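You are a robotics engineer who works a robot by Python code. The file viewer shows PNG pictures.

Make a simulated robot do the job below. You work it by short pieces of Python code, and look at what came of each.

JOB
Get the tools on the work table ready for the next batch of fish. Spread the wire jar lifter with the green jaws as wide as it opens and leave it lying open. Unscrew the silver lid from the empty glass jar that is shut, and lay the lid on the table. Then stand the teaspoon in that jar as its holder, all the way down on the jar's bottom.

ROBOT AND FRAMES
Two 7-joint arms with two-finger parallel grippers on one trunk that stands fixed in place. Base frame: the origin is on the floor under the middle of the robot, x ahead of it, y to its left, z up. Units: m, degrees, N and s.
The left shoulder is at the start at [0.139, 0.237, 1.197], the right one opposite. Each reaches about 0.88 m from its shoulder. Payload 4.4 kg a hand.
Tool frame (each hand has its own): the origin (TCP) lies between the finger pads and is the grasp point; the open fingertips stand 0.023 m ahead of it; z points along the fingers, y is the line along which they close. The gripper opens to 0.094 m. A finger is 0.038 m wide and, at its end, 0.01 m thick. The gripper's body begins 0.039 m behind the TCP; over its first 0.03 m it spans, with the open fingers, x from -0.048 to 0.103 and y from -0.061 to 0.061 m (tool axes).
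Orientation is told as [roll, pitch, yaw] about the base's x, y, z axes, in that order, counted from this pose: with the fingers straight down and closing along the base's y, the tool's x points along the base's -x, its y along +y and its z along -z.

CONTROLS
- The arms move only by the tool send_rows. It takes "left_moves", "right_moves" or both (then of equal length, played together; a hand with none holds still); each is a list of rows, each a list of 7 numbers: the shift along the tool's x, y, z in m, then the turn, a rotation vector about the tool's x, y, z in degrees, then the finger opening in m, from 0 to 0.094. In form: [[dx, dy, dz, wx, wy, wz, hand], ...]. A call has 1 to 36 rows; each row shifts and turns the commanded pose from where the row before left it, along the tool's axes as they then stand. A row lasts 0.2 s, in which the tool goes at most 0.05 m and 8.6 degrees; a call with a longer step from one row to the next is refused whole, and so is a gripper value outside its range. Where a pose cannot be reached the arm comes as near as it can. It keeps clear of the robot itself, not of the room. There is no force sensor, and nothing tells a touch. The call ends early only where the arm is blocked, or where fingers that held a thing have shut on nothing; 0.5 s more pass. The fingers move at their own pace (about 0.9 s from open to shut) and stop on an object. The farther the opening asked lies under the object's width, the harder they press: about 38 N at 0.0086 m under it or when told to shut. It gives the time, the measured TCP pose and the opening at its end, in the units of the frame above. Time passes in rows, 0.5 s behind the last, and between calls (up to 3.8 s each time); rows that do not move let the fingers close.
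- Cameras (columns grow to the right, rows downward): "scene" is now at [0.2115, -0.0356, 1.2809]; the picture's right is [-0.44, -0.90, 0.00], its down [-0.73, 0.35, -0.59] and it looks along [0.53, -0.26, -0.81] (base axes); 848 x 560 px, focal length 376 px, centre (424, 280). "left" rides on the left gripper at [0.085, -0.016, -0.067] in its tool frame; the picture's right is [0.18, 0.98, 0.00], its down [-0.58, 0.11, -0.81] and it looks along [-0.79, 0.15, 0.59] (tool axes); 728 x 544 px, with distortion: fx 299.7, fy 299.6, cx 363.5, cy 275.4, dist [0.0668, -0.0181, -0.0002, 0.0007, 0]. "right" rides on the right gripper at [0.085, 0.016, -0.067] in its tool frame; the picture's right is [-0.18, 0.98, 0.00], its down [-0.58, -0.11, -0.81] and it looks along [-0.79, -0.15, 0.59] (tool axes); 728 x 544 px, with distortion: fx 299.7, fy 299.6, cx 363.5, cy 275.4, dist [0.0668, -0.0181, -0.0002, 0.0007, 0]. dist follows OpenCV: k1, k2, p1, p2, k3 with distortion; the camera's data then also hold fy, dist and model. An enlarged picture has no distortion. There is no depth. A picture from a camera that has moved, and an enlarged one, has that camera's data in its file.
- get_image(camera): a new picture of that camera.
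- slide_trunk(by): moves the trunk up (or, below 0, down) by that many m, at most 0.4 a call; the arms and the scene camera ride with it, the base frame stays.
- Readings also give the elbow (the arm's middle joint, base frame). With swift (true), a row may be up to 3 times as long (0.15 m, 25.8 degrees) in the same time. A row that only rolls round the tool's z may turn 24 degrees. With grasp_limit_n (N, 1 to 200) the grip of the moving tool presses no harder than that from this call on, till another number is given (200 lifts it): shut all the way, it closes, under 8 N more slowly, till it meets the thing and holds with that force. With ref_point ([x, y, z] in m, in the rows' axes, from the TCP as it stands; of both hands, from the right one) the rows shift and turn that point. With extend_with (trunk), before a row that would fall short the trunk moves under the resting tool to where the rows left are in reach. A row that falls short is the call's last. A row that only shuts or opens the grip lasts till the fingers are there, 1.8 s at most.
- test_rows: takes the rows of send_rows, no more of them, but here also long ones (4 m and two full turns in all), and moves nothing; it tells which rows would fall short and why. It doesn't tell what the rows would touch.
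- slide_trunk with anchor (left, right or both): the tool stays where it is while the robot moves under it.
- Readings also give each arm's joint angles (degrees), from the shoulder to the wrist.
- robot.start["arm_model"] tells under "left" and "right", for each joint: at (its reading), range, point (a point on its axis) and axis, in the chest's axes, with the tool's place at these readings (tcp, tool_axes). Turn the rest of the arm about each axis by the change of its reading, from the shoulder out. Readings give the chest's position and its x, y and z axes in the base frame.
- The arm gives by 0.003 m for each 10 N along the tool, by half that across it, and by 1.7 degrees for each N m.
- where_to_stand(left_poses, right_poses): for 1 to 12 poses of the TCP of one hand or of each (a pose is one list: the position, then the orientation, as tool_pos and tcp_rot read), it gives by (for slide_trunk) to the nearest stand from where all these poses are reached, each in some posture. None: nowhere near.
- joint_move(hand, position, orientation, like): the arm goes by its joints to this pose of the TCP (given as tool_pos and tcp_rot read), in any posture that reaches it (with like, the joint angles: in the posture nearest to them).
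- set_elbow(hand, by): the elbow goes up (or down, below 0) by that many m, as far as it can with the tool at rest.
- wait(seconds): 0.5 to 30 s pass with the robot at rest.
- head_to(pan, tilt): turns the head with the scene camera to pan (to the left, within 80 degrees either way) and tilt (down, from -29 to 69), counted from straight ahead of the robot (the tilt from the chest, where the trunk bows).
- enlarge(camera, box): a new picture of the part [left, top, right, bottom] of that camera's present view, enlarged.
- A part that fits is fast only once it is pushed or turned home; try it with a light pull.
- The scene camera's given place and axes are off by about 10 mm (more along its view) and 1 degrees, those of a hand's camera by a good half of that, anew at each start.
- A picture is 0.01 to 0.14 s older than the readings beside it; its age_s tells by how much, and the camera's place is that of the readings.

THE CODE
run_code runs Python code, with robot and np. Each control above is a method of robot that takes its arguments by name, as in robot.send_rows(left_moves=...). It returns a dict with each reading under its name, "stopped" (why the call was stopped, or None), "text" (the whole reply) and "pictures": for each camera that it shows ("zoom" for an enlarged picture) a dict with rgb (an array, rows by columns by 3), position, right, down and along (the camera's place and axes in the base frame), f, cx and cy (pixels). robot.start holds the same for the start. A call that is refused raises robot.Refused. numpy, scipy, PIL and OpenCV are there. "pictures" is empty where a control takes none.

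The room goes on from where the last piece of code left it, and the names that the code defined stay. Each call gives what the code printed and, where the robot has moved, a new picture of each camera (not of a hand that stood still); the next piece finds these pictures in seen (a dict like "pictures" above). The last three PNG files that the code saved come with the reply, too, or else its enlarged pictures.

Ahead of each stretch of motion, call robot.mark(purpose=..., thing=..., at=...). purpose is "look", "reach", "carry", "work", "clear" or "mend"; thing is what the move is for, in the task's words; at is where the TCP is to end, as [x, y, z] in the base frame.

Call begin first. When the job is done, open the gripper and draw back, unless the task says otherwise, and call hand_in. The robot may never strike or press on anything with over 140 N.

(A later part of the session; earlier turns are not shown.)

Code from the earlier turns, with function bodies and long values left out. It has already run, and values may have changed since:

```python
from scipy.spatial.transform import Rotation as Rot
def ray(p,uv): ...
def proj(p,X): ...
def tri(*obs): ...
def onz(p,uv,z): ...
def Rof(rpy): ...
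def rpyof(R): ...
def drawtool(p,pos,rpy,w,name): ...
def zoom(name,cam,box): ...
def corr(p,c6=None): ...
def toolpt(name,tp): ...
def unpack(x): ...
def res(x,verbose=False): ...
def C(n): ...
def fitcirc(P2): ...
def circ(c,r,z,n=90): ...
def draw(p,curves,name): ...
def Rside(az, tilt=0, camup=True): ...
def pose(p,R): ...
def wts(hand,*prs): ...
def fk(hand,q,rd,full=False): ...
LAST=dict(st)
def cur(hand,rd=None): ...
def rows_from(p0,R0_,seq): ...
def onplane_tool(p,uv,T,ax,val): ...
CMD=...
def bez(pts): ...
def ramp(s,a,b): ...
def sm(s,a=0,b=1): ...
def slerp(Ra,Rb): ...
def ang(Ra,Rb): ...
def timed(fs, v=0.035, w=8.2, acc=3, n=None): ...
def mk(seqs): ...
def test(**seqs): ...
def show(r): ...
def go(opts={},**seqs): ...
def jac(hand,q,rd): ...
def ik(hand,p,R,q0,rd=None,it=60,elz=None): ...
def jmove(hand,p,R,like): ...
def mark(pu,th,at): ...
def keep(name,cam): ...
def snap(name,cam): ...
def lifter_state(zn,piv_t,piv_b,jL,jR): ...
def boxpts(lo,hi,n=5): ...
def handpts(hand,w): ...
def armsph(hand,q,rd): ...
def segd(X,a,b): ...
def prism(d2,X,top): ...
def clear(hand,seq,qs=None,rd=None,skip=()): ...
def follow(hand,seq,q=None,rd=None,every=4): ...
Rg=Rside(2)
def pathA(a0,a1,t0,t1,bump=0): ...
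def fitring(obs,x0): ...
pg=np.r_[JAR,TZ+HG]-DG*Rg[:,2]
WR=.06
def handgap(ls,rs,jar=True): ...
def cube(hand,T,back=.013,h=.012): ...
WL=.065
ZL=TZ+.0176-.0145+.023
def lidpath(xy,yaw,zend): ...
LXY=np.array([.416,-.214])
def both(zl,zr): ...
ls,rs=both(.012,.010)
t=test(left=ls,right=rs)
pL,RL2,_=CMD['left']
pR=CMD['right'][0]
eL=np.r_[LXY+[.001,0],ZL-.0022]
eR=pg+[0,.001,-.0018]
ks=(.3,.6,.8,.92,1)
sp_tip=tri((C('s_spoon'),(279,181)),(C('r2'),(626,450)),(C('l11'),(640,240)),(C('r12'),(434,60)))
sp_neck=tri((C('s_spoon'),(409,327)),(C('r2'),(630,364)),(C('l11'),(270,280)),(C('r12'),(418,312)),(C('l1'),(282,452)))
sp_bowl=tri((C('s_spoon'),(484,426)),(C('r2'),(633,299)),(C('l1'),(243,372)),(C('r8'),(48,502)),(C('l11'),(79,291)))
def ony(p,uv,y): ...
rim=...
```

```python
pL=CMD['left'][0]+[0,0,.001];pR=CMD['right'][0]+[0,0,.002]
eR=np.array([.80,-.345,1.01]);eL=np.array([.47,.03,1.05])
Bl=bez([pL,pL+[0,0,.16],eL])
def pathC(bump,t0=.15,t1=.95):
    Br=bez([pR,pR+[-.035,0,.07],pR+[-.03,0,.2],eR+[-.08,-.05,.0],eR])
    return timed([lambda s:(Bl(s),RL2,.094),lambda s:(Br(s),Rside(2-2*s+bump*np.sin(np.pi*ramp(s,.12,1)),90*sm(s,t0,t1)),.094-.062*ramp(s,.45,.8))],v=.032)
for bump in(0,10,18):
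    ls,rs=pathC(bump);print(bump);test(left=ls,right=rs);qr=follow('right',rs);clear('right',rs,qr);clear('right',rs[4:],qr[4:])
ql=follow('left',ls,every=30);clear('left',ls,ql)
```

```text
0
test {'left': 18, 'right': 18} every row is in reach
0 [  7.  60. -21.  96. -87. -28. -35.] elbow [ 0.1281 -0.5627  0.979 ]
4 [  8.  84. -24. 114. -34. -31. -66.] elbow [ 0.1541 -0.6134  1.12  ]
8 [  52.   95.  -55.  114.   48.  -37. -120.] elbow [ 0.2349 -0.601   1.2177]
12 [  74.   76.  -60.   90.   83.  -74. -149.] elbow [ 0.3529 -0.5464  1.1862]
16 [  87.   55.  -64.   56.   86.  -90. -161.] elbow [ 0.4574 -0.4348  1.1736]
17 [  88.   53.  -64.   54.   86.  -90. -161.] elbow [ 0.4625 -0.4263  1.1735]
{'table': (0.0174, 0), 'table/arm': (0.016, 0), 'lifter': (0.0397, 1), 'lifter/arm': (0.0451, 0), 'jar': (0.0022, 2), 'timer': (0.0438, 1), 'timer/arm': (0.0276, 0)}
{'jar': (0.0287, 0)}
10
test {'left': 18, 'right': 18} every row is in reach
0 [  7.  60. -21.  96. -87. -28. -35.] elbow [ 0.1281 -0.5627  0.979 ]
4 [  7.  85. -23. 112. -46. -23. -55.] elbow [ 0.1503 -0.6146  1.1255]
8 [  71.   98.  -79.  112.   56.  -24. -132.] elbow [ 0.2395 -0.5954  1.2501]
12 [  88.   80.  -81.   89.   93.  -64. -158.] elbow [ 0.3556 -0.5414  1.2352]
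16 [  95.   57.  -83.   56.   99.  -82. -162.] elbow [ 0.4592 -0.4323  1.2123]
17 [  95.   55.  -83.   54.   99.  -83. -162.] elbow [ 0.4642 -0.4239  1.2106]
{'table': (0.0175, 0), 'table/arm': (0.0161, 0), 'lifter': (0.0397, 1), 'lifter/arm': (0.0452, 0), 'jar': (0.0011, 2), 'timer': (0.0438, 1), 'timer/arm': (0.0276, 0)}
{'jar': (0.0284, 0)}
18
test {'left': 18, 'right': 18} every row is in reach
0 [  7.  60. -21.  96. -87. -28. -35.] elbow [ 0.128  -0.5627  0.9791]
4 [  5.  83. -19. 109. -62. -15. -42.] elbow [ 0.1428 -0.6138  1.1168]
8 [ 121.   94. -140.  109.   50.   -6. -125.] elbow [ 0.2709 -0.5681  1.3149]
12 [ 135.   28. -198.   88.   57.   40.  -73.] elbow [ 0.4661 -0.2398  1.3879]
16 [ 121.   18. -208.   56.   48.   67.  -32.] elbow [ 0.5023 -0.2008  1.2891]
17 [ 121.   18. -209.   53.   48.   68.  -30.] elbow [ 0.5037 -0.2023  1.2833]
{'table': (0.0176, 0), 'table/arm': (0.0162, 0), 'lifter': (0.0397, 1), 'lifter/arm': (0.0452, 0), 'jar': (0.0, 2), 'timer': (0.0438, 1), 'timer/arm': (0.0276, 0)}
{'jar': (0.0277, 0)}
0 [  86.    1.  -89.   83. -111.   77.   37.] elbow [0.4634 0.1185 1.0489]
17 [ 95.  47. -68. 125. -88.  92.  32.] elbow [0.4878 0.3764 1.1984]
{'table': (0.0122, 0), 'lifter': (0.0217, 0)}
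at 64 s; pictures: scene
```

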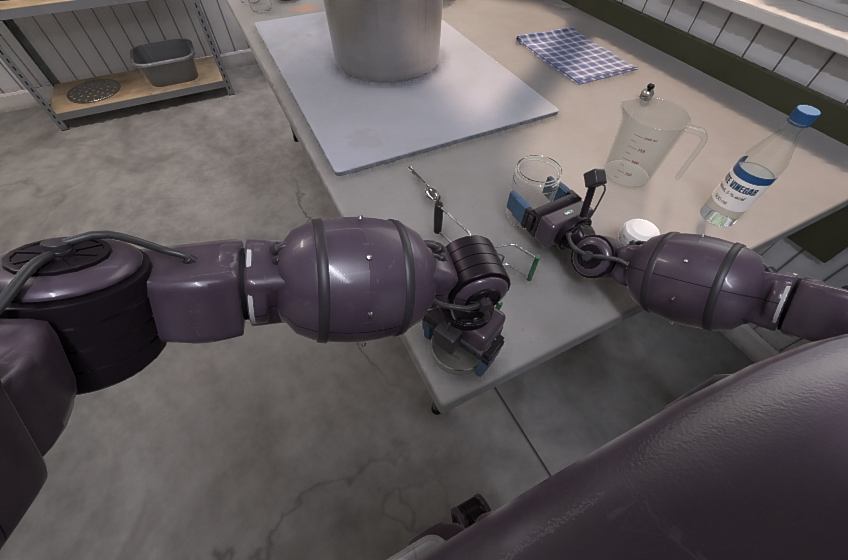

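```python
import itertools,time
def pathC(bump,t0,t1,bs,ez,cy,cx=-.08):
    e=np.array([.80,-.345,ez])
    Br=bez([pR,pR+[-.035,0,.06],pR+[-.03,0,.19],e+[cx,cy,.0],e])
    return lambda s:(Br(s),Rside(2-2*s+bump*sm(s,.22,bs)*(1-sm(s,bs,1)),90*sm(s,t0,t1)),.094-.062*ramp(s,.5,.8))
def fastfollow(hand,seq,q,rd):
    q=np.array(q,float);qs=[]
    for p,R,w in seq:
        for _ in range(3):
            P_,Rt,Jm,pts=jac(hand,q,rd);e=np.r_[p-P_,Rot.from_matrix(R@Rt.T).as_rotvec()]
            q=q+np.degrees(Jm.T@np.linalg.solve(Jm@Jm.T+1e-5*np.eye(6),e))
        qs.append(q)
    return np.array(qs),pts[3]
t0_=time.time()
for bump,(t0,bs),cy in itertools.product((10,18,26),((.25,.45),(.4,.55),(.5,.65)),(-.05,-.14)):
    f=pathC(bump,t0,1,bs,1.0,cy);sq=[f(s) for s in np.linspace(0,1,40)]
    qs,el=fastfollow('right',sq,LAST['right_joint angles'],LAST)
    print(bump,t0,bs,cy,np.round(qs[-1]),el,'len',np.abs(np.diff(qs,axis=0)).sum().round(),'maxj2',qs[:,1].max().round())
print(time.time()-t0_)
```

```text
10 0.25 0.45 -0.05 [  96.   55.  -87.   54.  102.  -80. -162.] [ 0.4654 -0.4216  1.2135] len 729.0 maxj2 97.0
10 0.25 0.45 -0.14 [ 101.   55.  -98.   54.  110.  -76. -163.] [ 0.4676 -0.4146  1.2338] len 764.0 maxj2 99.0
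10 0.4 0.55 -0.05 [  98.   55.  -91.   54.  105.  -79. -162.] [ 0.4661 -0.4193  1.2212] len 730.0 maxj2 94.0
10 0.4 0.55 -0.14 [ 105.   54. -106.   54.  116.  -73. -165.] [ 0.4696 -0.4073  1.2482] len 791.0 maxj2 96.0
10 0.5 0.65 -0.05 [ 100.   55.  -96.   54.  109.  -77. -163.] [ 0.4671 -0.4161  1.2301] len 728.0 maxj2 92.0
10 0.5 0.65 -0.14 [ 108.   53. -115.   54.  124.  -70. -166.] [ 0.4721 -0.397   1.2633] len 810.0 maxj2 94.0
18 0.25 0.45 -0.05 [ 114.   49. -132.   53.  139.  -65. -172.] [ 0.4776 -0.3719  1.2879] len 1046.0 maxj2 99.0
18 0.25 0.45 -0.14 [ 122.   23. -197.   53.   35.   63.  -25.] [ 0.5022 -0.2266  1.2955] len 994.0 maxj2 100.0
18 0.4 0.55 -0.05 [ 119.   17. -210.   53.   51.   68.  -31.] [ 0.5054 -0.1994  1.274 ] len 1102.0 maxj2 96.0
18 0.4 0.55 -0.14 [ 122.   24. -194.   53.   31.   62.  -23.] [ 0.5013 -0.2334  1.2993] len 969.0 maxj2 97.0
18 0.5 0.65 -0.05 [ 120.   18. -207.   53.   47.   67.  -29.] [ 0.5047 -0.2054  1.2798] len 1004.0 maxj2 93.0
18 0.5 0.65 -0.14 [ 123.   27. -188.   53.   24.   61.  -20.] [ 0.4994 -0.2469  1.3054] len 913.0 maxj2 95.0
26 0.25 0.45 -0.05 [ 98.  55. -90.  54. -75.  79.  18.] [ 0.466  -0.4199  1.2199] len 669.0 maxj2 98.0
26 0.25 0.45 -0.14 [ 122.   24. -195.   53. -148.  -62.  156.] [ 0.5016 -0.2316  1.2983] len 961.0 maxj2 99.0
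26 0.4 0.55 -0.05 [ 90.  54. -71.  54. -89.  87.  19.] [ 0.463  -0.4262  1.1824] len 610.0 maxj2 94.0
26 0.4 0.55 -0.14 [ 122.   22. -197.   53. -144.  -63.  155.] [ 0.5024 -0.2254  1.2947] len 958.0 maxj2 97.0
26 0.5 0.65 -0.05 [ 94.  55. -81.  54. -82.  83.  18.] [ 0.4643 -0.4243  1.2016] len 616.0 maxj2 92.0
26 0.5 0.65 -0.14 [ 122.   24. -195.   53. -148.  -62.  156.] [ 0.5016 -0.2316  1.2983] len 946.0 maxj2 94.0
0.8409497737884521
at 64 s; pictures: none, as the robot has not moved
```

```python
for e1 in(pR+[-.025,0,.11],pR+[-.02,0,.125]):
    Br=bez([pR,pR+[-.025,0,.045],e1])
    ls,rs=timed([lambda s:(Bl(s),RL2,.094),lambda s:(Br(s),Rg,.094)],v=.04)
    qr=follow('right',rs,every=30);clear('right',rs,qr)
    for eR in(np.array([.81,-.342,1.0]),np.array([.825,-.342,1.0])):
        Rs=Rside(0,90);qh,e,el=ik('right',eR,Rs,np.array([85,50,-60,50,-95,90,18.]),elz=1.15);print(np.round(qh),round(e,4),el)
        qs=[qr[-1]+(qh-qr[-1])*s for s in np.linspace(0,1,31)]
        sq=[(*fk('right',q,LAST),.094) for q in qs];clear('right',sq,qs);print(np.array([s[0] for s in sq[::5]]))
```

```text
0 [  7.  60. -22.  95. -88. -28. -34.] elbow [ 0.1312 -0.5608  0.9763]
11 [ -1.  72. -13. 111. -64. -30. -49.] elbow [ 0.1075 -0.5992  1.0552]
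{'table': (0.0119, 0), 'table/arm': (0.0109, 0), 'lifter': (0.0388, 3), 'lifter/arm': (0.0434, 0), 'jar': (0.0037, 2), 'timer': (0.0428, 3), 'timer/arm': (0.0266, 0)}
[  85.   49.  -55.   49. -102.   93.   16.] 0.0 [ 0.4696 -0.4093  1.15  ]
{'table': (0.0545, 16), 'lifter': (0.0441, 12), 'jar': (-0.0181, 7), 'jar/arm': (0.0011, 10), 'timer/arm': (0.0717, 3)}
[[ 0.5726 -0.4804  0.9297]
 [ 0.6361 -0.4433  0.8984]
 [ 0.6916 -0.4033  0.8735]
 [ 0.7375 -0.3687  0.8625]
 [ 0.7733 -0.3466  0.8743]
 [ 0.7986 -0.3394  0.918 ]
 [ 0.81   -0.342   1.    ]]
[  86.   45.  -53.   42. -105.   93.   12.] 0.0 [ 0.4808 -0.3856  1.15  ]
{'table': (0.0498, 16), 'lifter': (0.0531, 12), 'jar': (-0.0273, 7), 'jar/arm': (-0.0044, 10), 'timer/arm': (0.0682, 4)}
[[ 0.5726 -0.4804  0.9297]
 [ 0.6402 -0.4506  0.8963]
 [ 0.7009 -0.415   0.8689]
 [ 0.7516 -0.3812  0.8563]
 [ 0.7907 -0.3568  0.8682]
 [ 0.8164 -0.345   0.9141]
 [ 0.825  -0.342   1.    ]]
0 [  7.  60. -22.  95. -88. -28. -34.] elbow [ 0.1312 -0.5608  0.9763]
11 [ -1.  74. -13. 112. -61. -30. -51.] elbow [ 0.1128 -0.6032  1.0672]
{'table': (0.0119, 0), 'table/arm': (0.0109, 0), 'lifter': (0.0392, 3), 'lifter/arm': (0.0434, 0), 'jar': (0.0037, 2), 'timer': (0.0433, 2), 'timer/arm': (0.0266, 0)}
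[  85.   49.  -55.   49. -102.   93.   16.] 0.0 [ 0.4696 -0.4093  1.15  ]
{'table': (0.0649, 17), 'lifter': (0.0562, 13), 'jar': (-0.016, 8), 'jar/arm': (0.0125, 10)}
[[ 0.5776 -0.4804  0.9447]
 [ 0.6395 -0.4457  0.9141]
 [ 0.6938 -0.4068  0.8879]
 [ 0.7388 -0.372   0.874 ]
 [ 0.7739 -0.3489  0.8818]
 [ 0.7987 -0.3404  0.9214]
 [ 0.81   -0.342   1.    ]]
[  86.   45.  -53.   42. -105.   93.   12.] 0.0 [ 0.4808 -0.3856  1.15  ]
{'table': (0.0604, 17), 'lifter': (0.0641, 12), 'jar': (-0.0203, 8), 'jar/arm': (0.0075, 10), 'timer/arm': (0.0795, 4)}
[[ 0.5776 -0.4804  0.9447]
 [ 0.6436 -0.4532  0.9123]
 [ 0.7032 -0.4188  0.8837]
 [ 0.7532 -0.3848  0.8681]
 [ 0.7915 -0.3593  0.8759]
 [ 0.8166 -0.3462  0.9176]
 [ 0.825  -0.342   1.    ]]
at 64 s; pictures: none, as the robot has not moved
```

```python
qa=np.array(LAST['right_joint angles'])
starts=[qa]+[ik('right',pR,Rg,qa,elz=z)[0] for z in(.95,1.0)]
for bump,(t0,bs),cy in itertools.product((30,36,42),((.35,.5),(.42,.55)),(-.05,-.02)):
    f=pathC(bump,t0,1,bs,1.0,cy);sq=[f(s) for s in np.linspace(0,1,60)];out=[]
    for q_ in starts:
        qs,el=fastfollow('right',sq,q_,LAST);out.append((np.round(qs[-1]).astype(int).tolist(),int(np.abs(np.diff(qs,axis=0)).sum()),int(qs[:,4].min()),int(qs[:,4].max())))
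    print(bump,t0,bs,cy,out)
```

```text
30 0.35 0.5 -0.05 [([121, 20, -203, 53, -138, -65, 152], 987, -147, -71), ([121, 20, -202, 53, -138, -65, 153], 1042, -147, -71), ([121, 20, -203, 53, -137, -65, 152], 951, -145, -70)]
30 0.35 0.5 -0.02 [([120, 18, -208, 53, -132, -67, 150], 1023, -136, -71), ([120, 18, -208, 53, -132, -67, 150], 1078, -137, -70), ([120, 17, -208, 53, -131, -67, 150], 995, -134, -70)]
30 0.42 0.55 -0.05 [([121, 19, -204, 53, -136, -66, 152], 987, -142, -71), ([121, 19, -204, 53, -136, -66, 152], 1047, -143, -70), ([120, 19, -205, 53, -135, -66, 152], 950, -141, -70)]
30 0.42 0.55 -0.02 [([114, 50, -130, 53, -43, 65, 9], 879, -132, -43), ([112, 51, -125, 54, -48, 67, 11], 987, -133, -48), ([112, 51, -126, 53, -47, 66, 10], 810, -130, -46)]
36 0.35 0.5 -0.05 [([123, 31, -179, 53, -167, -59, 164], 981, -186, -71), ([123, 31, -179, 53, -168, -59, 165], 1037, -187, -71), ([123, 30, -180, 53, -166, -60, 164], 941, -184, -70)]
36 0.35 0.5 -0.02 [([123, 28, -186, 53, -158, -60, 161], 985, -177, -71), ([123, 28, -185, 53, -159, -60, 161], 1041, -178, -71), ([123, 27, -187, 53, -157, -61, 160], 945, -176, -70)]
36 0.42 0.55 -0.05 [([123, 29, -183, 53, -162, -60, 162], 975, -180, -71), ([123, 29, -182, 53, -163, -60, 163], 1033, -181, -70), ([123, 29, -184, 53, -161, -60, 162], 935, -178, -70)]
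36 0.42 0.55 -0.02 [([123, 26, -189, 53, -154, -61, 159], 980, -172, -71), ([123, 26, -189, 53, -155, -61, 159], 1040, -172, -70), ([122, 26, -190, 53, -153, -61, 159], 942, -170, -70)]
42 0.35 0.5 -0.05 [([120, 41, -155, 53, -196, -60, 178], 989, -216, -71), ([120, 42, -154, 53, -198, -60, 179], 1044, -217, -71), ([121, 41, -157, 53, -194, -59, 177], 948, -213, -70)]
42 0.35 0.5 -0.02 [([122, 38, -163, 53, -187, -59, 174], 991, -207, -71), ([122, 39, -162, 53, -188, -59, 174], 1047, -208, -71), ([122, 37, -165, 53, -185, -59, 173], 950, -205, -70)]
42 0.42 0.55 -0.05 [([121, 39, -161, 53, -189, -59, 175], 980, -207, -71), ([121, 39, -160, 53, -190, -59, 175], 1037, -208, -71), ([122, 38, -163, 53, -187, -59, 174], 939, -205, -70)]
42 0.42 0.55 -0.02 [([122, 36, -169, 53, -180, -59, 171], 983, -199, -71), ([122, 36, -168, 53, -181, -59, 171], 1041, -200, -70), ([122, 35, -170, 53, -178, -59, 170], 942, -197, -70)]
at 64 s; pictures: none, as the robot has not moved
```

```python
for dz in(.115,.135):
    e1=pR+[-.02,0,dz]
    Br=bez([pR,pR+[-.025,0,.045],e1])
    ls,rs=timed([lambda s:(Bl(s),RL2,.094),lambda s:(Br(s),Rg,.094)],v=.04)
    qr=follow('right',rs,every=0)
    for eR,tl in((np.array([.80,-.35,1.04]),50),(np.array([.82,-.35,1.04]),45),(np.array([.80,-.35,1.05]),60),(np.array([.83,-.345,1.05]),55)):
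        qh,e,el=ik('right',eR,Rside(5,tl),np.array([70,60,-50,80,-110,50,18.]),elz=1.13);print(dz,eR,tl,np.round(qh),round(e,4),el)
        qs=[qr[-1]+(qh-qr[-1])*s for s in np.linspace(0,1,31)]
        sq=[(*fk('right',q,LAST),.094) for q in qs];clear('right',sq,qs);print('  min z',min(s[0][2] for s in sq))
```

```text
0.115 [ 0.8  -0.35  1.04] 50 [  69.   65.  -45.   85. -119.   61.   31.] 0.0 [ 0.3869 -0.513   1.13  ]
{'jar': (0.0146, 5), 'jar/arm': (0.0532, 10)}
  min z 0.9346991775189261
0.115 [ 0.82 -0.35  1.04] 45 [  70.   64.  -47.   82. -122.   55.   31.] 0.0 [ 0.3926 -0.5077  1.13  ]
{'jar': (0.0124, 5), 'jar/arm': (0.0481, 10)}
  min z 0.9346991775189261
0.115 [ 0.8  -0.35  1.05] 60 [  72.   61.  -41.   79. -115.   74.   24.] 0.0 [ 0.4061 -0.4941  1.13  ]
{'jar': (0.0128, 4), 'jar/arm': (0.0505, 9)}
  min z 0.9346991775189261
0.115 [ 0.83  -0.345  1.05 ] 55 [  74.   59.  -43.   74. -117.   68.   23.] 0.0 [ 0.4186 -0.4801  1.13  ]
{'jar': (0.0098, 4), 'jar/arm': (0.0435, 9)}
  min z 0.9346991775189261
0.135 [ 0.8  -0.35  1.04] 50 [  69.   65.  -45.   85. -119.   61.   31.] 0.0 [ 0.3869 -0.513   1.13  ]
{'jar': (0.032, 5), 'jar/arm': (0.0665, 10)}
  min z 0.9546989435810256
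0.135 [ 0.82 -0.35  1.04] 45 [  70.   64.  -47.   82. -122.   55.   31.] 0.0 [ 0.3926 -0.5077  1.13  ]
{'jar': (0.0302, 5), 'jar/arm': (0.0615, 10)}
  min z 0.9546989435810256
0.135 [ 0.8  -0.35  1.05] 60 [  72.   61.  -41.   79. -115.   74.   24.] 0.0 [ 0.4061 -0.4941  1.13  ]
{'jar': (0.0307, 4), 'jar/arm': (0.0646, 9)}
  min z 0.9546989435810256
0.135 [ 0.83  -0.345  1.05 ] 55 [  74.   59.  -43.   74. -117.   68.   23.] 0.0 [ 0.4186 -0.4801  1.13  ]
{'jar': (0.0284, 4), 'jar/arm': (0.0578, 9)}
  min z 0.9537760470654948
at 64 s; pictures: none, as the robot has not moved
```

```python
e1=pR+[-.02,0,.135]
Br=bez([pR,pR+[-.028,-.001,.04],e1+[0,-.0007,0]])
ls,rs=timed([lambda s:(Bl(s),RL2,.094),lambda s:(Br(s),Rg,.094)],v=.04)
ls=[(pL,RL2,.089),(pL,RL2,.094)]+ls;rs=[(pR,Rg,.084),(pR,Rg,.094)]+rs
rs[-1]=(rs[-1][0],Rg,.03);rs[-2]=(rs[-2][0],Rg,.06)
t=test(left=ls,right=rs);print([round(s[0][2],3) for s in rs])
if t.startswith('every'):
    mark('clear','silver lid and glass jar',rs[-1][0])
    r=go(left=ls,right=rs)
    zoom('s19','scene',[370,140,600,400])
```

```text
test {'left': 14, 'right': 14} every row is in reach
[np.float64(0.82), np.float64(0.82), np.float64(0.823), np.float64(0.83), np.float64(0.843), np.float64(0.856), np.float64(0.87), np.float64(0.885), np.float64(0.899), np.float64(0.913), np.float64(0.927), np.float64(0.941), np.float64(0.95), np.float64(0.955)]
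stopped None t 67.5
left [0.4718 0.0279 1.0509] [0.1, -0.1, 114.0] w 0.0938 err mm [ 1.8 -2.1  0.9] deg [0.1 0.1 0. ] q [94.4, 46.1, -67.0, 124.1, -88.3, 93.3, 32.0] elbow [0.4907, 0.3745, 1.1944]
right [ 0.5778 -0.4814  0.9551] [-81.1, 89.9, 101.0] w 0.0298 err mm [ 0.2 -0.3  0.4] deg [0.1 0.  0.1] q [-1.2, 75.9, -11.8, 113.4, -59.2, -30.4, -51.0] elbow [0.1127, -0.6053, 1.0769]
["left joints allow a turn about the tool's z of: [200.0, -140.0]", "right joints allow a turn about the tool's z of: [360.0, -140.0]", 'trunk travel left (down, up): [-0.191, 0.198]', 'chest position: [0.0934, 0.0006, 1.1817]', 'head pan, tilt: [-25.8, 54.2]']
at 67 s; pictures: scene, right, left, 227_zoom.png
```

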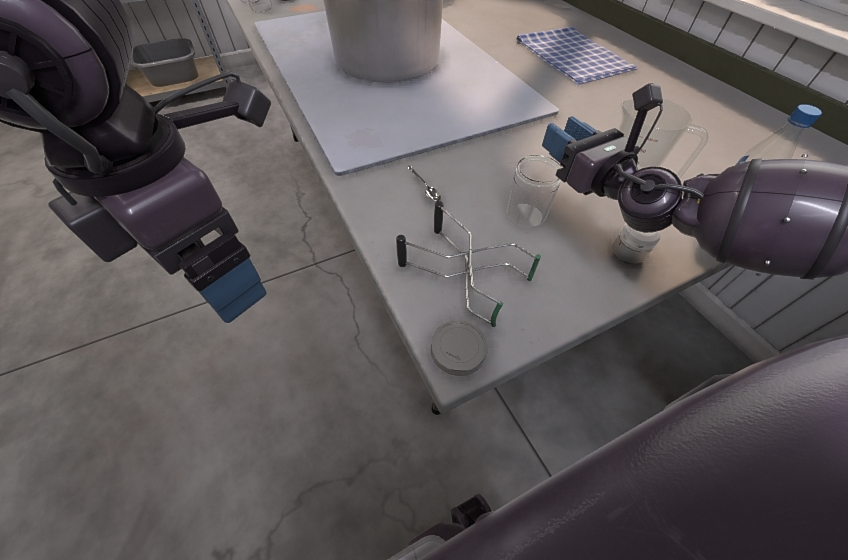

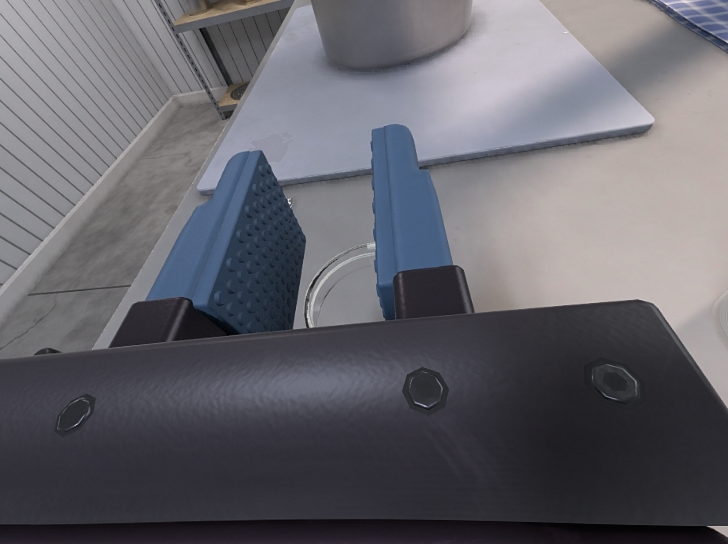

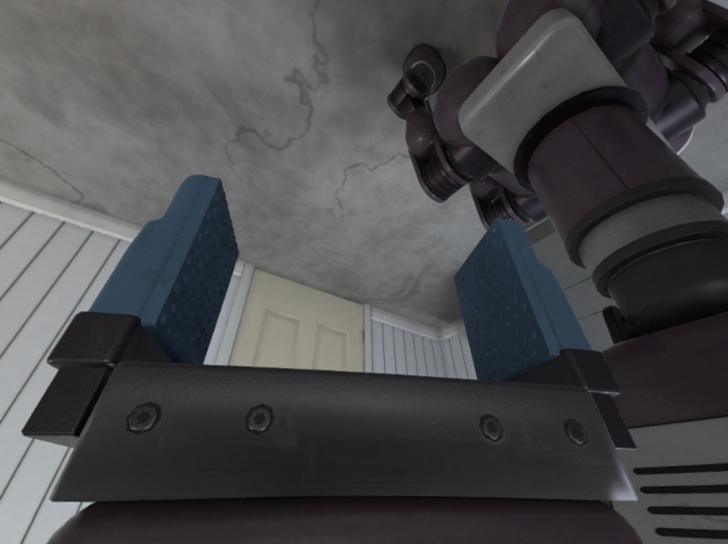

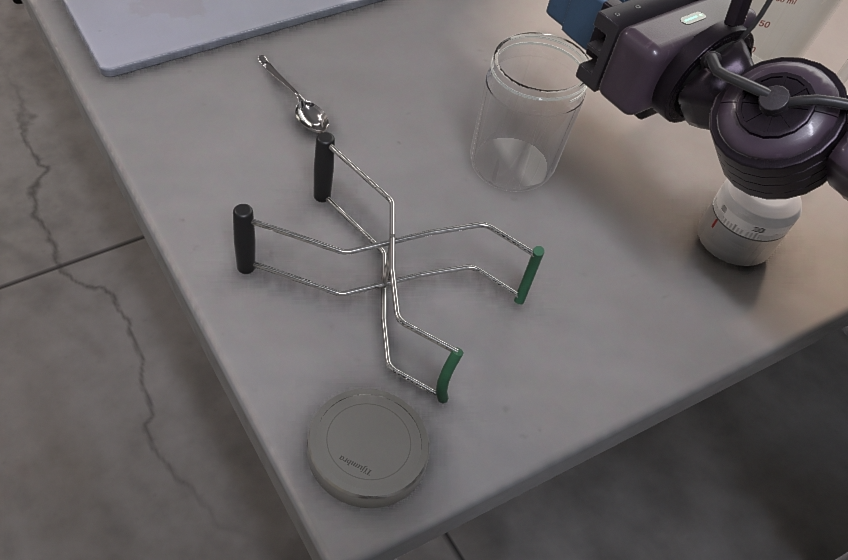

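```python
zoom('s20','scene',[490,140,590,240])
eR=np.array([.80,-.35,1.05]);Rh=Rside(3,60)
qh,e,el=ik('right',eR,Rh,np.array([72,61,-41,79,-115,74,24.]),elz=1.15);print(qh,el)
q0=np.array(LAST['right_joint angles']);qs=[q0+(qh-q0)*s for s in np.linspace(0,1,31)]
clear('right',[(*fk('right',q,LAST),.03) for q in qs],qs)
mark('reach','teaspoon',[.851,-.3395,.785])
r=jmove('right',eR,Rh,qh)
if not r['stopped']:
    r=robot.slide_trunk(by=-.13)
    for h in CMD: CMD[h]=(CMD[h][0]+[0,0,-.13],CMD[h][1],CMD[h][2])
    show(r);print(LAST['chest axes'])
```

```text
[  75.3924   64.0112  -48.5163   79.8604 -111.8232   70.7251   28.5367] [ 0.4062 -0.4991  1.15  ]
{'jar': (0.027, 5), 'jar/arm': (0.0605, 9)}
stopped None t 71.5
left [0.4722 0.0289 1.0511] [0.1, -0.2, 114.2] w 0.0938 err mm [ 2.2 -1.1  1.1] deg [0.1 0.2 0.2] q [94.6, 46.1, -66.9, 124.3, -88.3, 93.4, 32.3] elbow [0.4899, 0.3738, 1.1912]
right [ 0.7985 -0.3502  1.0499] [-0.2, 29.9, -176.8] w 0.0298 err mm [-1.5 -0.2 -0.1] deg [0.2 0.1 0.3] q [75.0, 63.7, -47.7, 79.8, -112.2, 71.1, 28.2] elbow [0.4072, -0.4994, 1.1449]
['trunk travel left (down, up): [-0.191, 0.198]', 'chest position: [0.0936, -0.0002, 1.1817]', 'head pan, tilt: [-25.8, 54.2]']
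stopped None t 73.7
left [0.472  0.0287 0.9219] [0.0, 0.1, 113.8] w 0.0938 err mm [ 2.  -1.3  1.9] deg [-0.1 -0.  -0.2] q [108.4, 42.4, -53.3, 139.6, -88.2, 110.0, 52.4] elbow [0.5958, 0.3301, 0.9642]
right [ 0.7999 -0.3489  0.9225] [-0.1, 30.1, -177.0] w 0.0298 err mm [-0.1  1.1  2.5] deg [ 0.1 -0.1  0.1] q [80.1, 79.5, -27.3, 103.8, -114.0, 78.8, 37.4] elbow [0.444, -0.5513, 0.9883]
['trunk travel left (down, up): [-0.061, 0.328]', 'chest position: [0.1952, 0.0001, 1.0514]', 'head pan, tilt: [-25.8, 54.2]']
[[0.7708, -0.0001, -0.6371], [0.0001, 1.0, -0.0001], [0.6371, 0.0001, 0.7708]]
at 74 s; pictures: scene, right, left, 229_zoom.png
```

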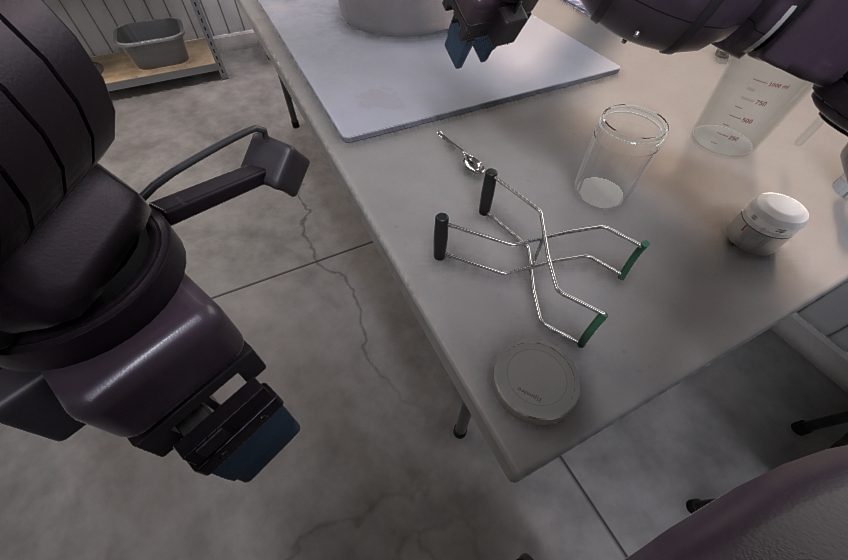

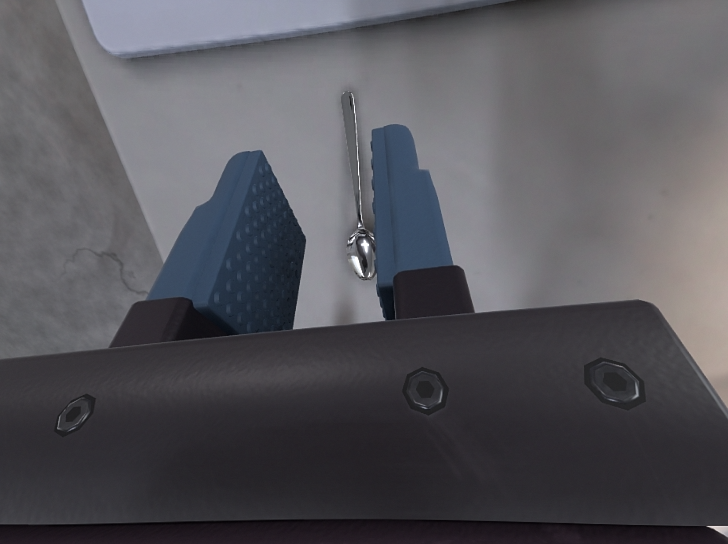

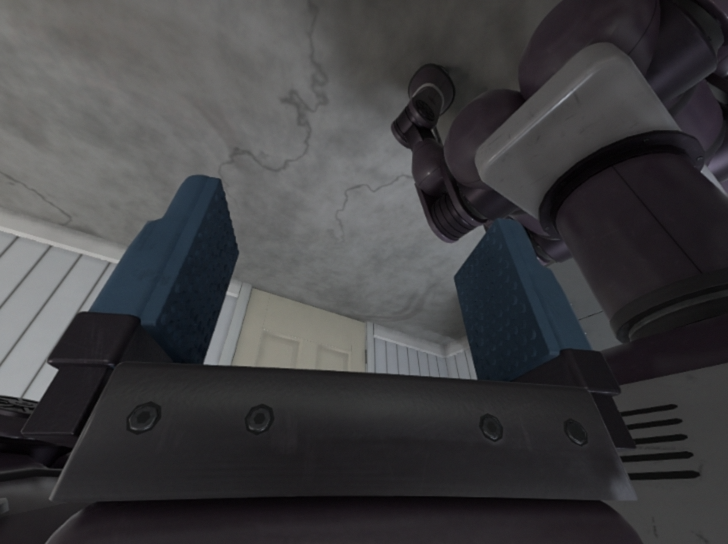

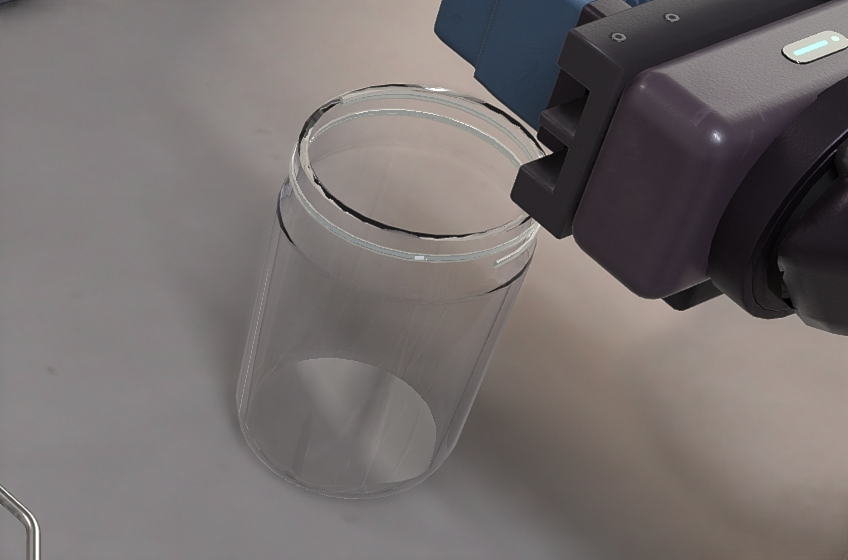

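```python
keep('R12','right');keep('S12','scene')
zoom('r13','right',[280,75,420,290]);zoom('r14','right',[310,80,390,160]);zoom('s21','scene',[420,115,510,190])
Rs=Rside(0,90);ps=np.array([.851,-.3395,.785]);p0=CMD['right'][0]
B=bez([p0,ps+[0,0,.09],ps]);sl=slerp(Rh,Rs)
s_,=timed([lambda s:(B(s),sl(sm(s,0,.8)),.03)],v=.025)
for ez in(None,1.05,1.10):
    q=LAST['right_joint angles'] if ez is None else ik('right',p0,Rh,np.array(LAST['right_joint angles']),elz=ez)[0]
    qs=follow('right',s_,q,every=30);clear('right',s_,qs)
```

```text
0 [  81.   78.  -28.  103. -115.   79.   37.] elbow [ 0.4467 -0.5472  0.984 ]
8 [  91.   60.  -41.   70. -110.   94.   25.] elbow [ 0.5254 -0.4595  0.9349]
{'table': (-0.0005, 8), 'lifter/arm': (0.0516, 8), 'jar/arm': (-0.0021, 8), 'board': (0.015, 8)}
0 [  94.   87.  -50.  103. -108.   69.   41.] elbow [ 0.4432 -0.5549  1.0458]
8 [ 99.  65. -58.  71. -99.  86.  27.] elbow [ 0.5306 -0.4696  0.9781]
{'table': (-0.0005, 8), 'jar/arm': (0.0318, 8), 'board': (0.015, 8)}
0 [ 114.   90.  -76.  104. -104.   60.   44.] elbow [ 0.4432 -0.5509  1.0971]
8 [111.  69. -81.  71. -87.  76.  28.] elbow [ 0.5393 -0.4681  1.03  ]
{'table': (-0.0005, 8), 'jar/arm': (0.0792, 8), 'board': (0.015, 8)}
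at 74 s; pictures: 233_zoom.png, 234_zoom.png, 235_zoom.png
```

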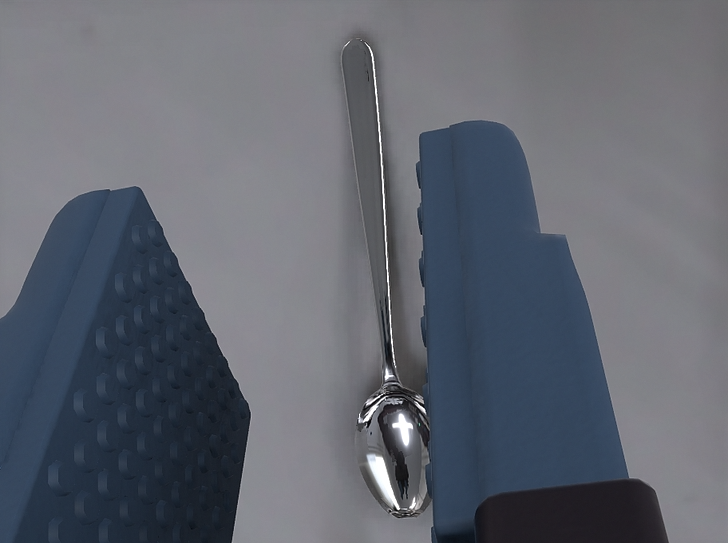

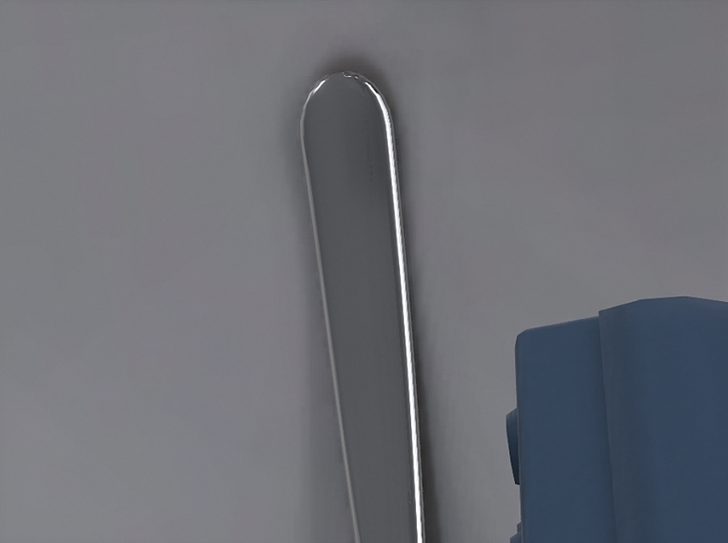

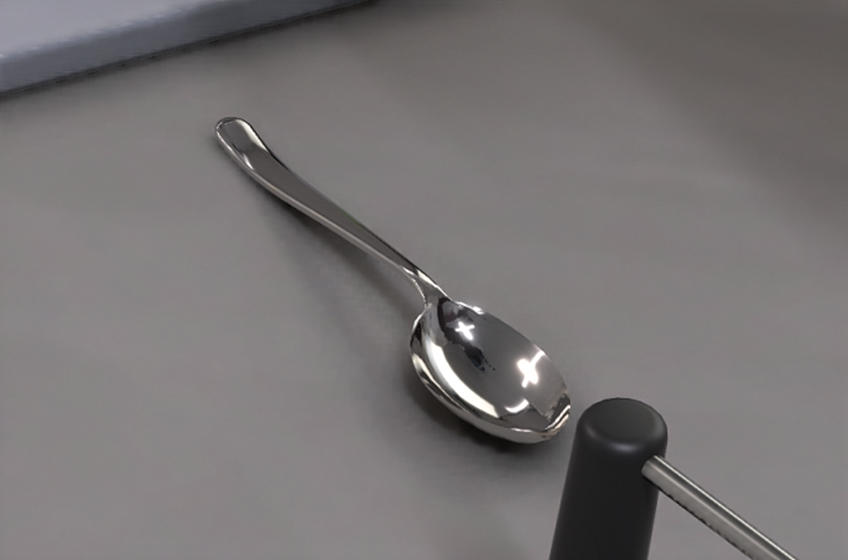

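```python
tip=tri((C('r14'),(345,72)),(C('s21'),(226,120)),(C('r12'),(434,60)),(C('s_spoon'),(279,181)));print('tip',tip)
print('neck',tri((C('r13'),(391,386)),(C('s21'),(438,300)),(C('r12'),(418,312))))
print('bowl',tri((C('r13'),(405,516)),(C('s21'),(556,434)),(C('s_spoon'),(484,426))))
for a,b in(((302,130),(394,130)),((312,230),(402,230)),((324,330),(409,330)),((352,520),(423,520))): print(onz(C('r14'),a,.765),onz(C('r14'),b,.765))
mark('reach','teaspoon',ps)
r=robot.set_elbow(hand='right',by=.10);show(r)
if LAST['right_elbow'][2]>1.06:
    ph=np.array([tip[0][0]-.008,tip[0][1],.805]);B=bez([p0,ph+[0,0,.07],ph])
    s_,=timed([lambda s:(B(s),sl(sm(s,0,.85)),.03)],v=.025)
    t=test(right=s_);qs=follow('right',s_,every=30);clear('right',s_,qs)
    if t.startswith('every'): r=go(right=s_)
    zoom('s22','scene',[390,70,510,180]);zoom('r15','right',[230,100,450,320])
```

```text
tip (array([ 0.8614, -0.3408,  0.7624]), [0.0011, 0.0004, 0.0015, 0.001])
neck (array([ 0.7681, -0.3411,  0.7719]), [0.0002, 0.0002, 0.0004])
bowl (array([ 0.7227, -0.3417,  0.7692]), [0.0013, 0.0011, 0.0007])
[ 0.8563 -0.3373  0.765 ] [ 0.8553 -0.3463  0.765 ]
[ 0.8477 -0.3371  0.765 ] [ 0.8466 -0.346   0.765 ]
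[ 0.8386 -0.3371  0.765 ] [ 0.8377 -0.3456  0.765 ]
[ 0.8206 -0.3376  0.765 ] [ 0.8198 -0.345   0.765 ]
stopped None t 75.5
left [0.4726 0.0292 0.9197] [0.1, 0.1, 113.7] w 0.0938 err mm [ 2.6 -0.8 -0.3] deg [-0.1  0.1 -0.3] q [108.3, 42.4, -53.3, 139.6, -88.2, 110.0, 52.4] elbow [0.5982, 0.3267, 0.9628]
right [ 0.8011 -0.3502  0.9189] [-0.1, 29.8, -176.9] w 0.0298 err mm [ 1.1 -0.2 -1.1] deg [0.1 0.2 0.1] q [108.2, 90.9, -67.9, 104.9, -104.7, 62.2, 43.6] elbow [0.4383, -0.5576, 1.0841]
['trunk travel left (down, up): [-0.061, 0.328]', 'chest position: [0.1957, 0.0002, 1.0504]', 'head pan, tilt: [-25.8, 54.2]']
test {'right': 8} every row is in reach
0 [ 108.   90.  -68.  104. -105.   62.   43.] elbow [ 0.4432 -0.5529  1.0826]
7 [109.  69. -74.  71. -90.  81.  28.] elbow [ 0.5366 -0.4715  1.0228]
{'table': (0.0195, 7), 'jar/arm': (0.0727, 7), 'board': (0.0149, 7)}
stopped None t 77.5
left [0.4725 0.0291 0.9199] [0.0, 0.1, 113.7] w 0.0938 err mm [ 2.5 -0.9 -0.1] deg [-0.1 -0.  -0.3] q [108.5, 42.4, -53.2, 139.6, -88.1, 110.0, 52.5] elbow [0.5971, 0.3302, 0.9654]
right [ 0.8538 -0.3402  0.8037] [-0.2, 0.1, 180.0] w 0.0298 err mm [ 0.4  0.6 -1.3] deg [ 0.2 -0.1  0. ] q [109.0, 69.0, -73.8, 71.5, -89.7, 80.4, 28.0] elbow [0.5359, -0.4687, 1.0226]
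["right joints allow a turn about the tool's z of: [140.0, -200.0]", 'trunk travel left (down, up): [-0.061, 0.328]', 'chest position: [0.196, 0.0001, 1.0499]', 'head pan, tilt: [-25.8, 54.2]']
at 78 s; pictures: scene, right, 239_zoom.png, 240_zoom.png
```

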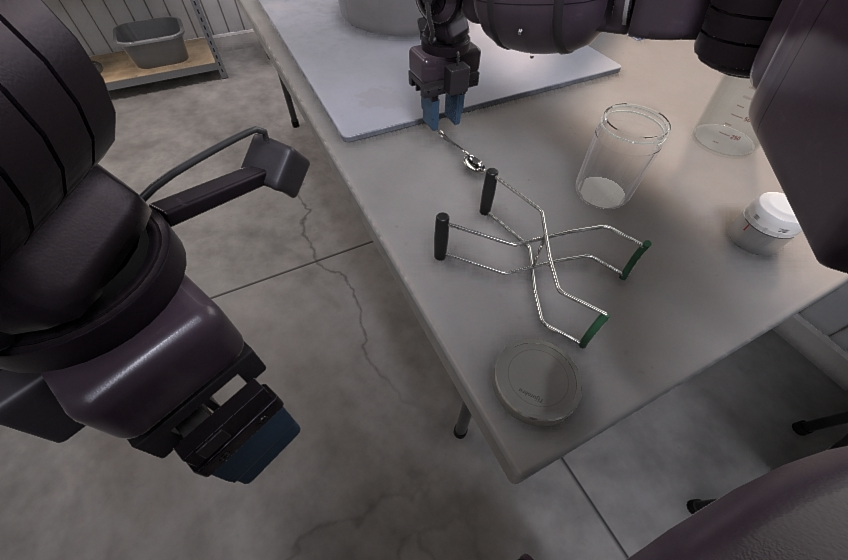

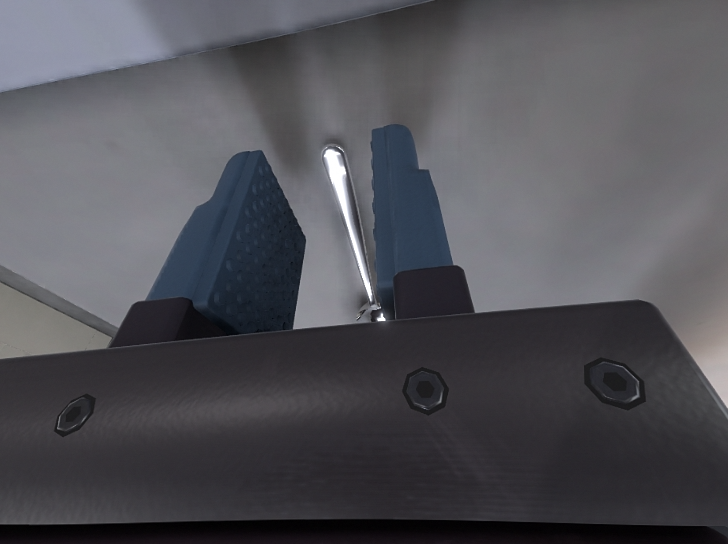

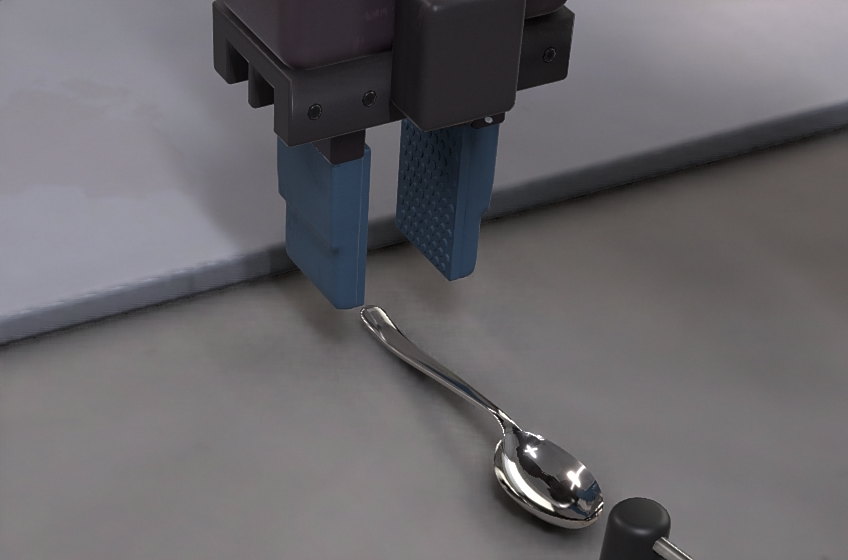

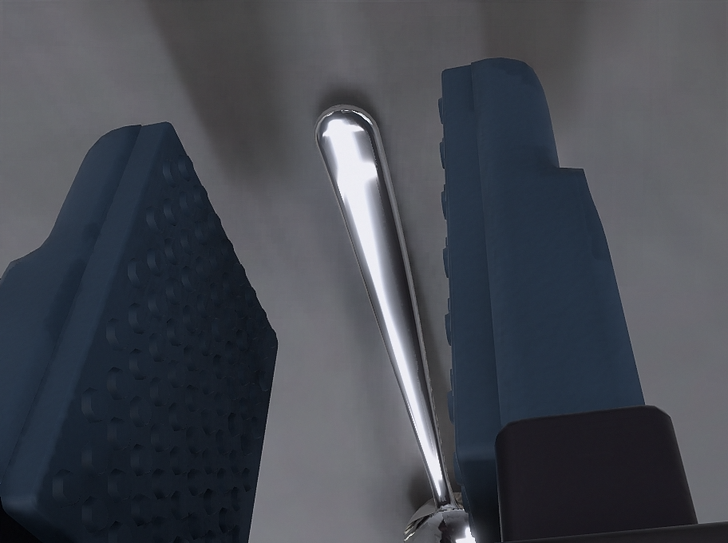

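```python
T=cur('right');c22=C('s22')
fp=[np.array(v) for v in((-.0187,-.0158,.0228),(-.0187,.0158,.0228),(.0187,.0158,.0228),(-.0269,-.0393,-.0481),(-.0269,-.0216,-.0481),(-.0269,.0393,-.0481))]
ob=np.array([(363,305),(449,280),(396,223),(315,112),(369,99),(550,55)])
d=np.array([proj(c22,T[0]+T[1]@v)[0] for v in fp])-ob;print(d)
off=d.mean(0)
X,e=tri((c22,np.array((368,307))+off),(C('r15'),(342,110)));print('tip',X,e,T[1].T@(X-T[0]))
Xn,e=tri((c22,np.array((512,430))+off),(C('r15'),(445,506)));print('neck',Xn,e,T[1].T@(Xn-T[0]))
print('hand cam only',tri((C('r14'),(345,72)),(C('r15'),(342,107))))
```

```text
[[ 0.2619  4.021 ]
 [-0.6495  5.9938]
 [-2.1138  7.5098]
 [ 0.8923  4.8611]
 [ 1.1214  5.0218]
 [-0.4956  6.5512]]
tip [ 0.8603 -0.3409  0.7614] [0.0004, 0.0004] [0.0064 0.0008 0.0423]
neck [ 0.7671 -0.3407  0.7712] [0.0002, 0.0002] [-0.0868  0.0006  0.0323]
hand cam only (array([ 0.8611, -0.3417,  0.7625]), [0.0001, 0.0001])
at 78 s; pictures: none, as the robot has not moved
```

```python
p0=CMD['right'][0];ps=np.array([.853,-.3415,.7825])
r=go(right=[(p0+(ps-p0)*k,Rs,.02) for k in(.2,.5,.75,.9,1)])
zoom('s23','scene',[400,85,510,180]);zoom('r16','right',[230,100,450,320])
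```

```text
stopped None t 78.7
left [0.4723 0.0292 0.9201] [0.0, 0.1, 113.7] w 0.0938 err mm [ 2.3 -0.8  0.1] deg [-0.1 -0.  -0.3] q [108.5, 42.4, -53.2, 139.6, -88.1, 110.0, 52.5] elbow [0.5971, 0.3302, 0.9654]
right [ 0.8536 -0.3412  0.7829] [-0.1, 0.1, 179.9] w 0.0203 err mm [0.6 0.3 0.4] deg [ 0.1 -0.1 -0.1] q [107.4, 68.1, -74.0, 70.5, -90.3, 78.6, 27.6] elbow [0.5386, -0.4695, 1.0111]
["right joints allow a turn about the tool's z of: [140.0, -200.0]", 'trunk travel left (down, up): [-0.061, 0.328]', 'chest position: [0.1958, 0.0002, 1.05]', 'head pan, tilt: [-25.8, 54.2]']
at 79 s; pictures: scene, right, 243_zoom.png, 244_zoom.png
```

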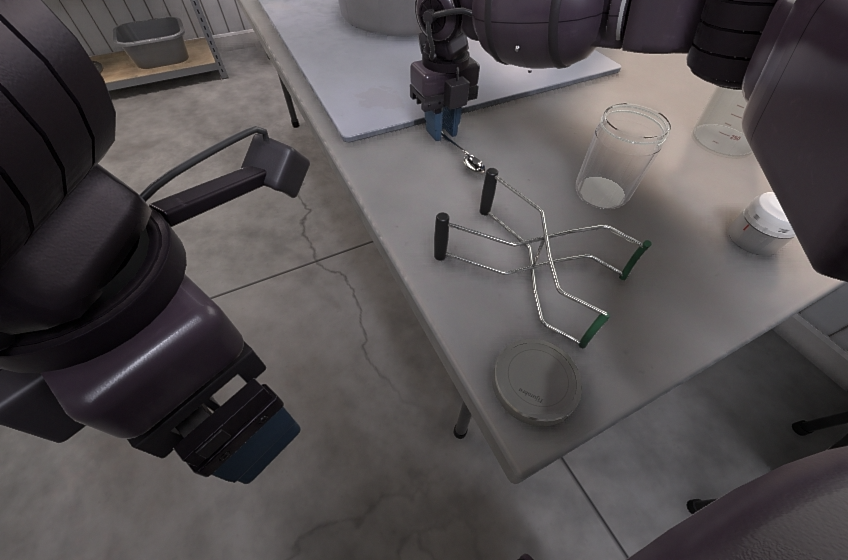

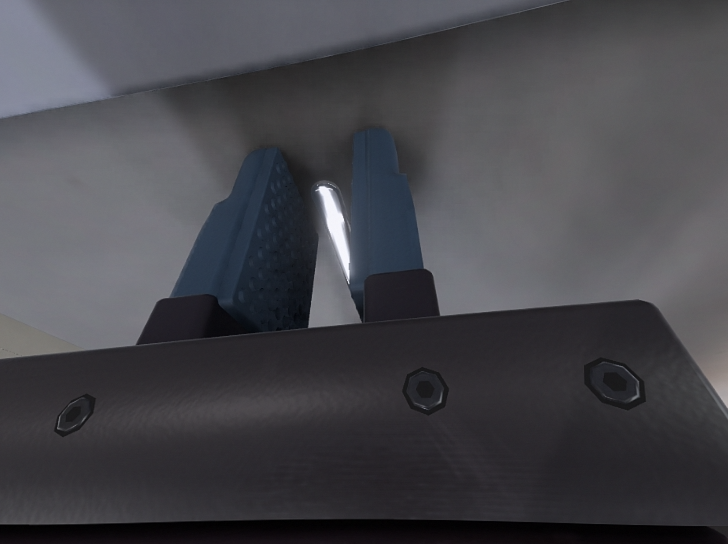

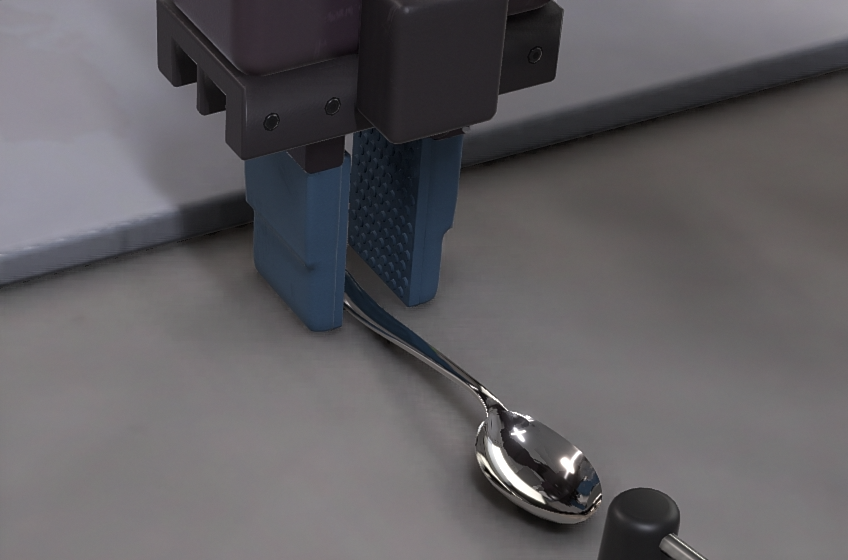

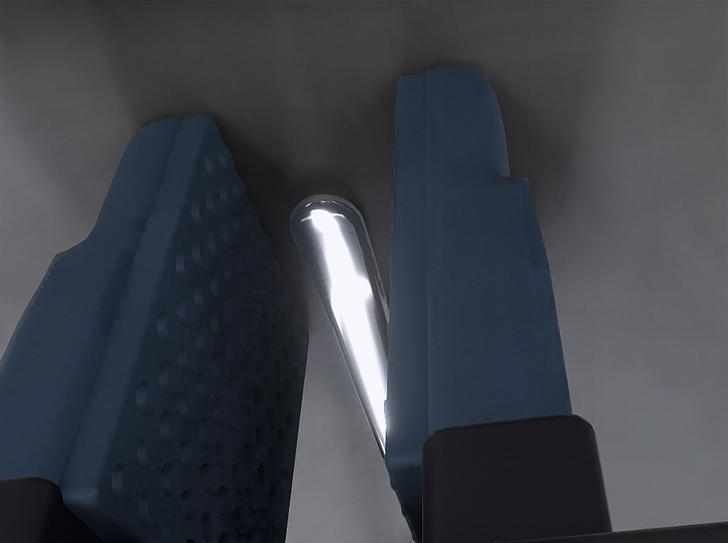

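```python
T=cur('right');X,e=tri((C('r16'),(324,198)),(C('r15'),(342,107)),(C('r14'),(345,72)));print(X,e,T[1].T@(X-T[0]))
r=go(right=[(ps-[0,0,.0005],Rs,.012),(ps-[0,0,.0005],Rs,0.)])
zoom('s24','scene',[400,85,510,180]);zoom('r17','right',[230,100,450,320])
```

```text
[ 0.8611 -0.3417  0.7618] [0.0003, 0.0004, 0.0001] [0.0075 0.0005 0.0211]
stopped None t 79.9
left [0.4722 0.0293 0.9199] [0.0, 0.1, 113.7] w 0.0938 err mm [ 2.2 -0.7 -0.1] deg [-0.1 -0.  -0.3] q [108.4, 42.4, -53.2, 139.6, -88.1, 110.0, 52.5] elbow [0.5971, 0.3302, 0.9654]
right [ 0.8538 -0.3409  0.7829] [-0.1, 0.1, 179.9] w 0.0081 err mm [0.8 0.6 0.9] deg [ 0.1 -0.1 -0.1] q [107.4, 68.0, -74.0, 70.4, -90.3, 78.6, 27.6] elbow [0.5386, -0.4695, 1.0111]
["right joints allow a turn about the tool's z of: [140.0, -200.0]", 'trunk travel left (down, up): [-0.061, 0.328]', 'chest position: [0.1956, 0.0003, 1.05]', 'head pan, tilt: [-25.8, 54.2]']
at 80 s; pictures: scene, right, 247_zoom.png, 248_zoom.png
```

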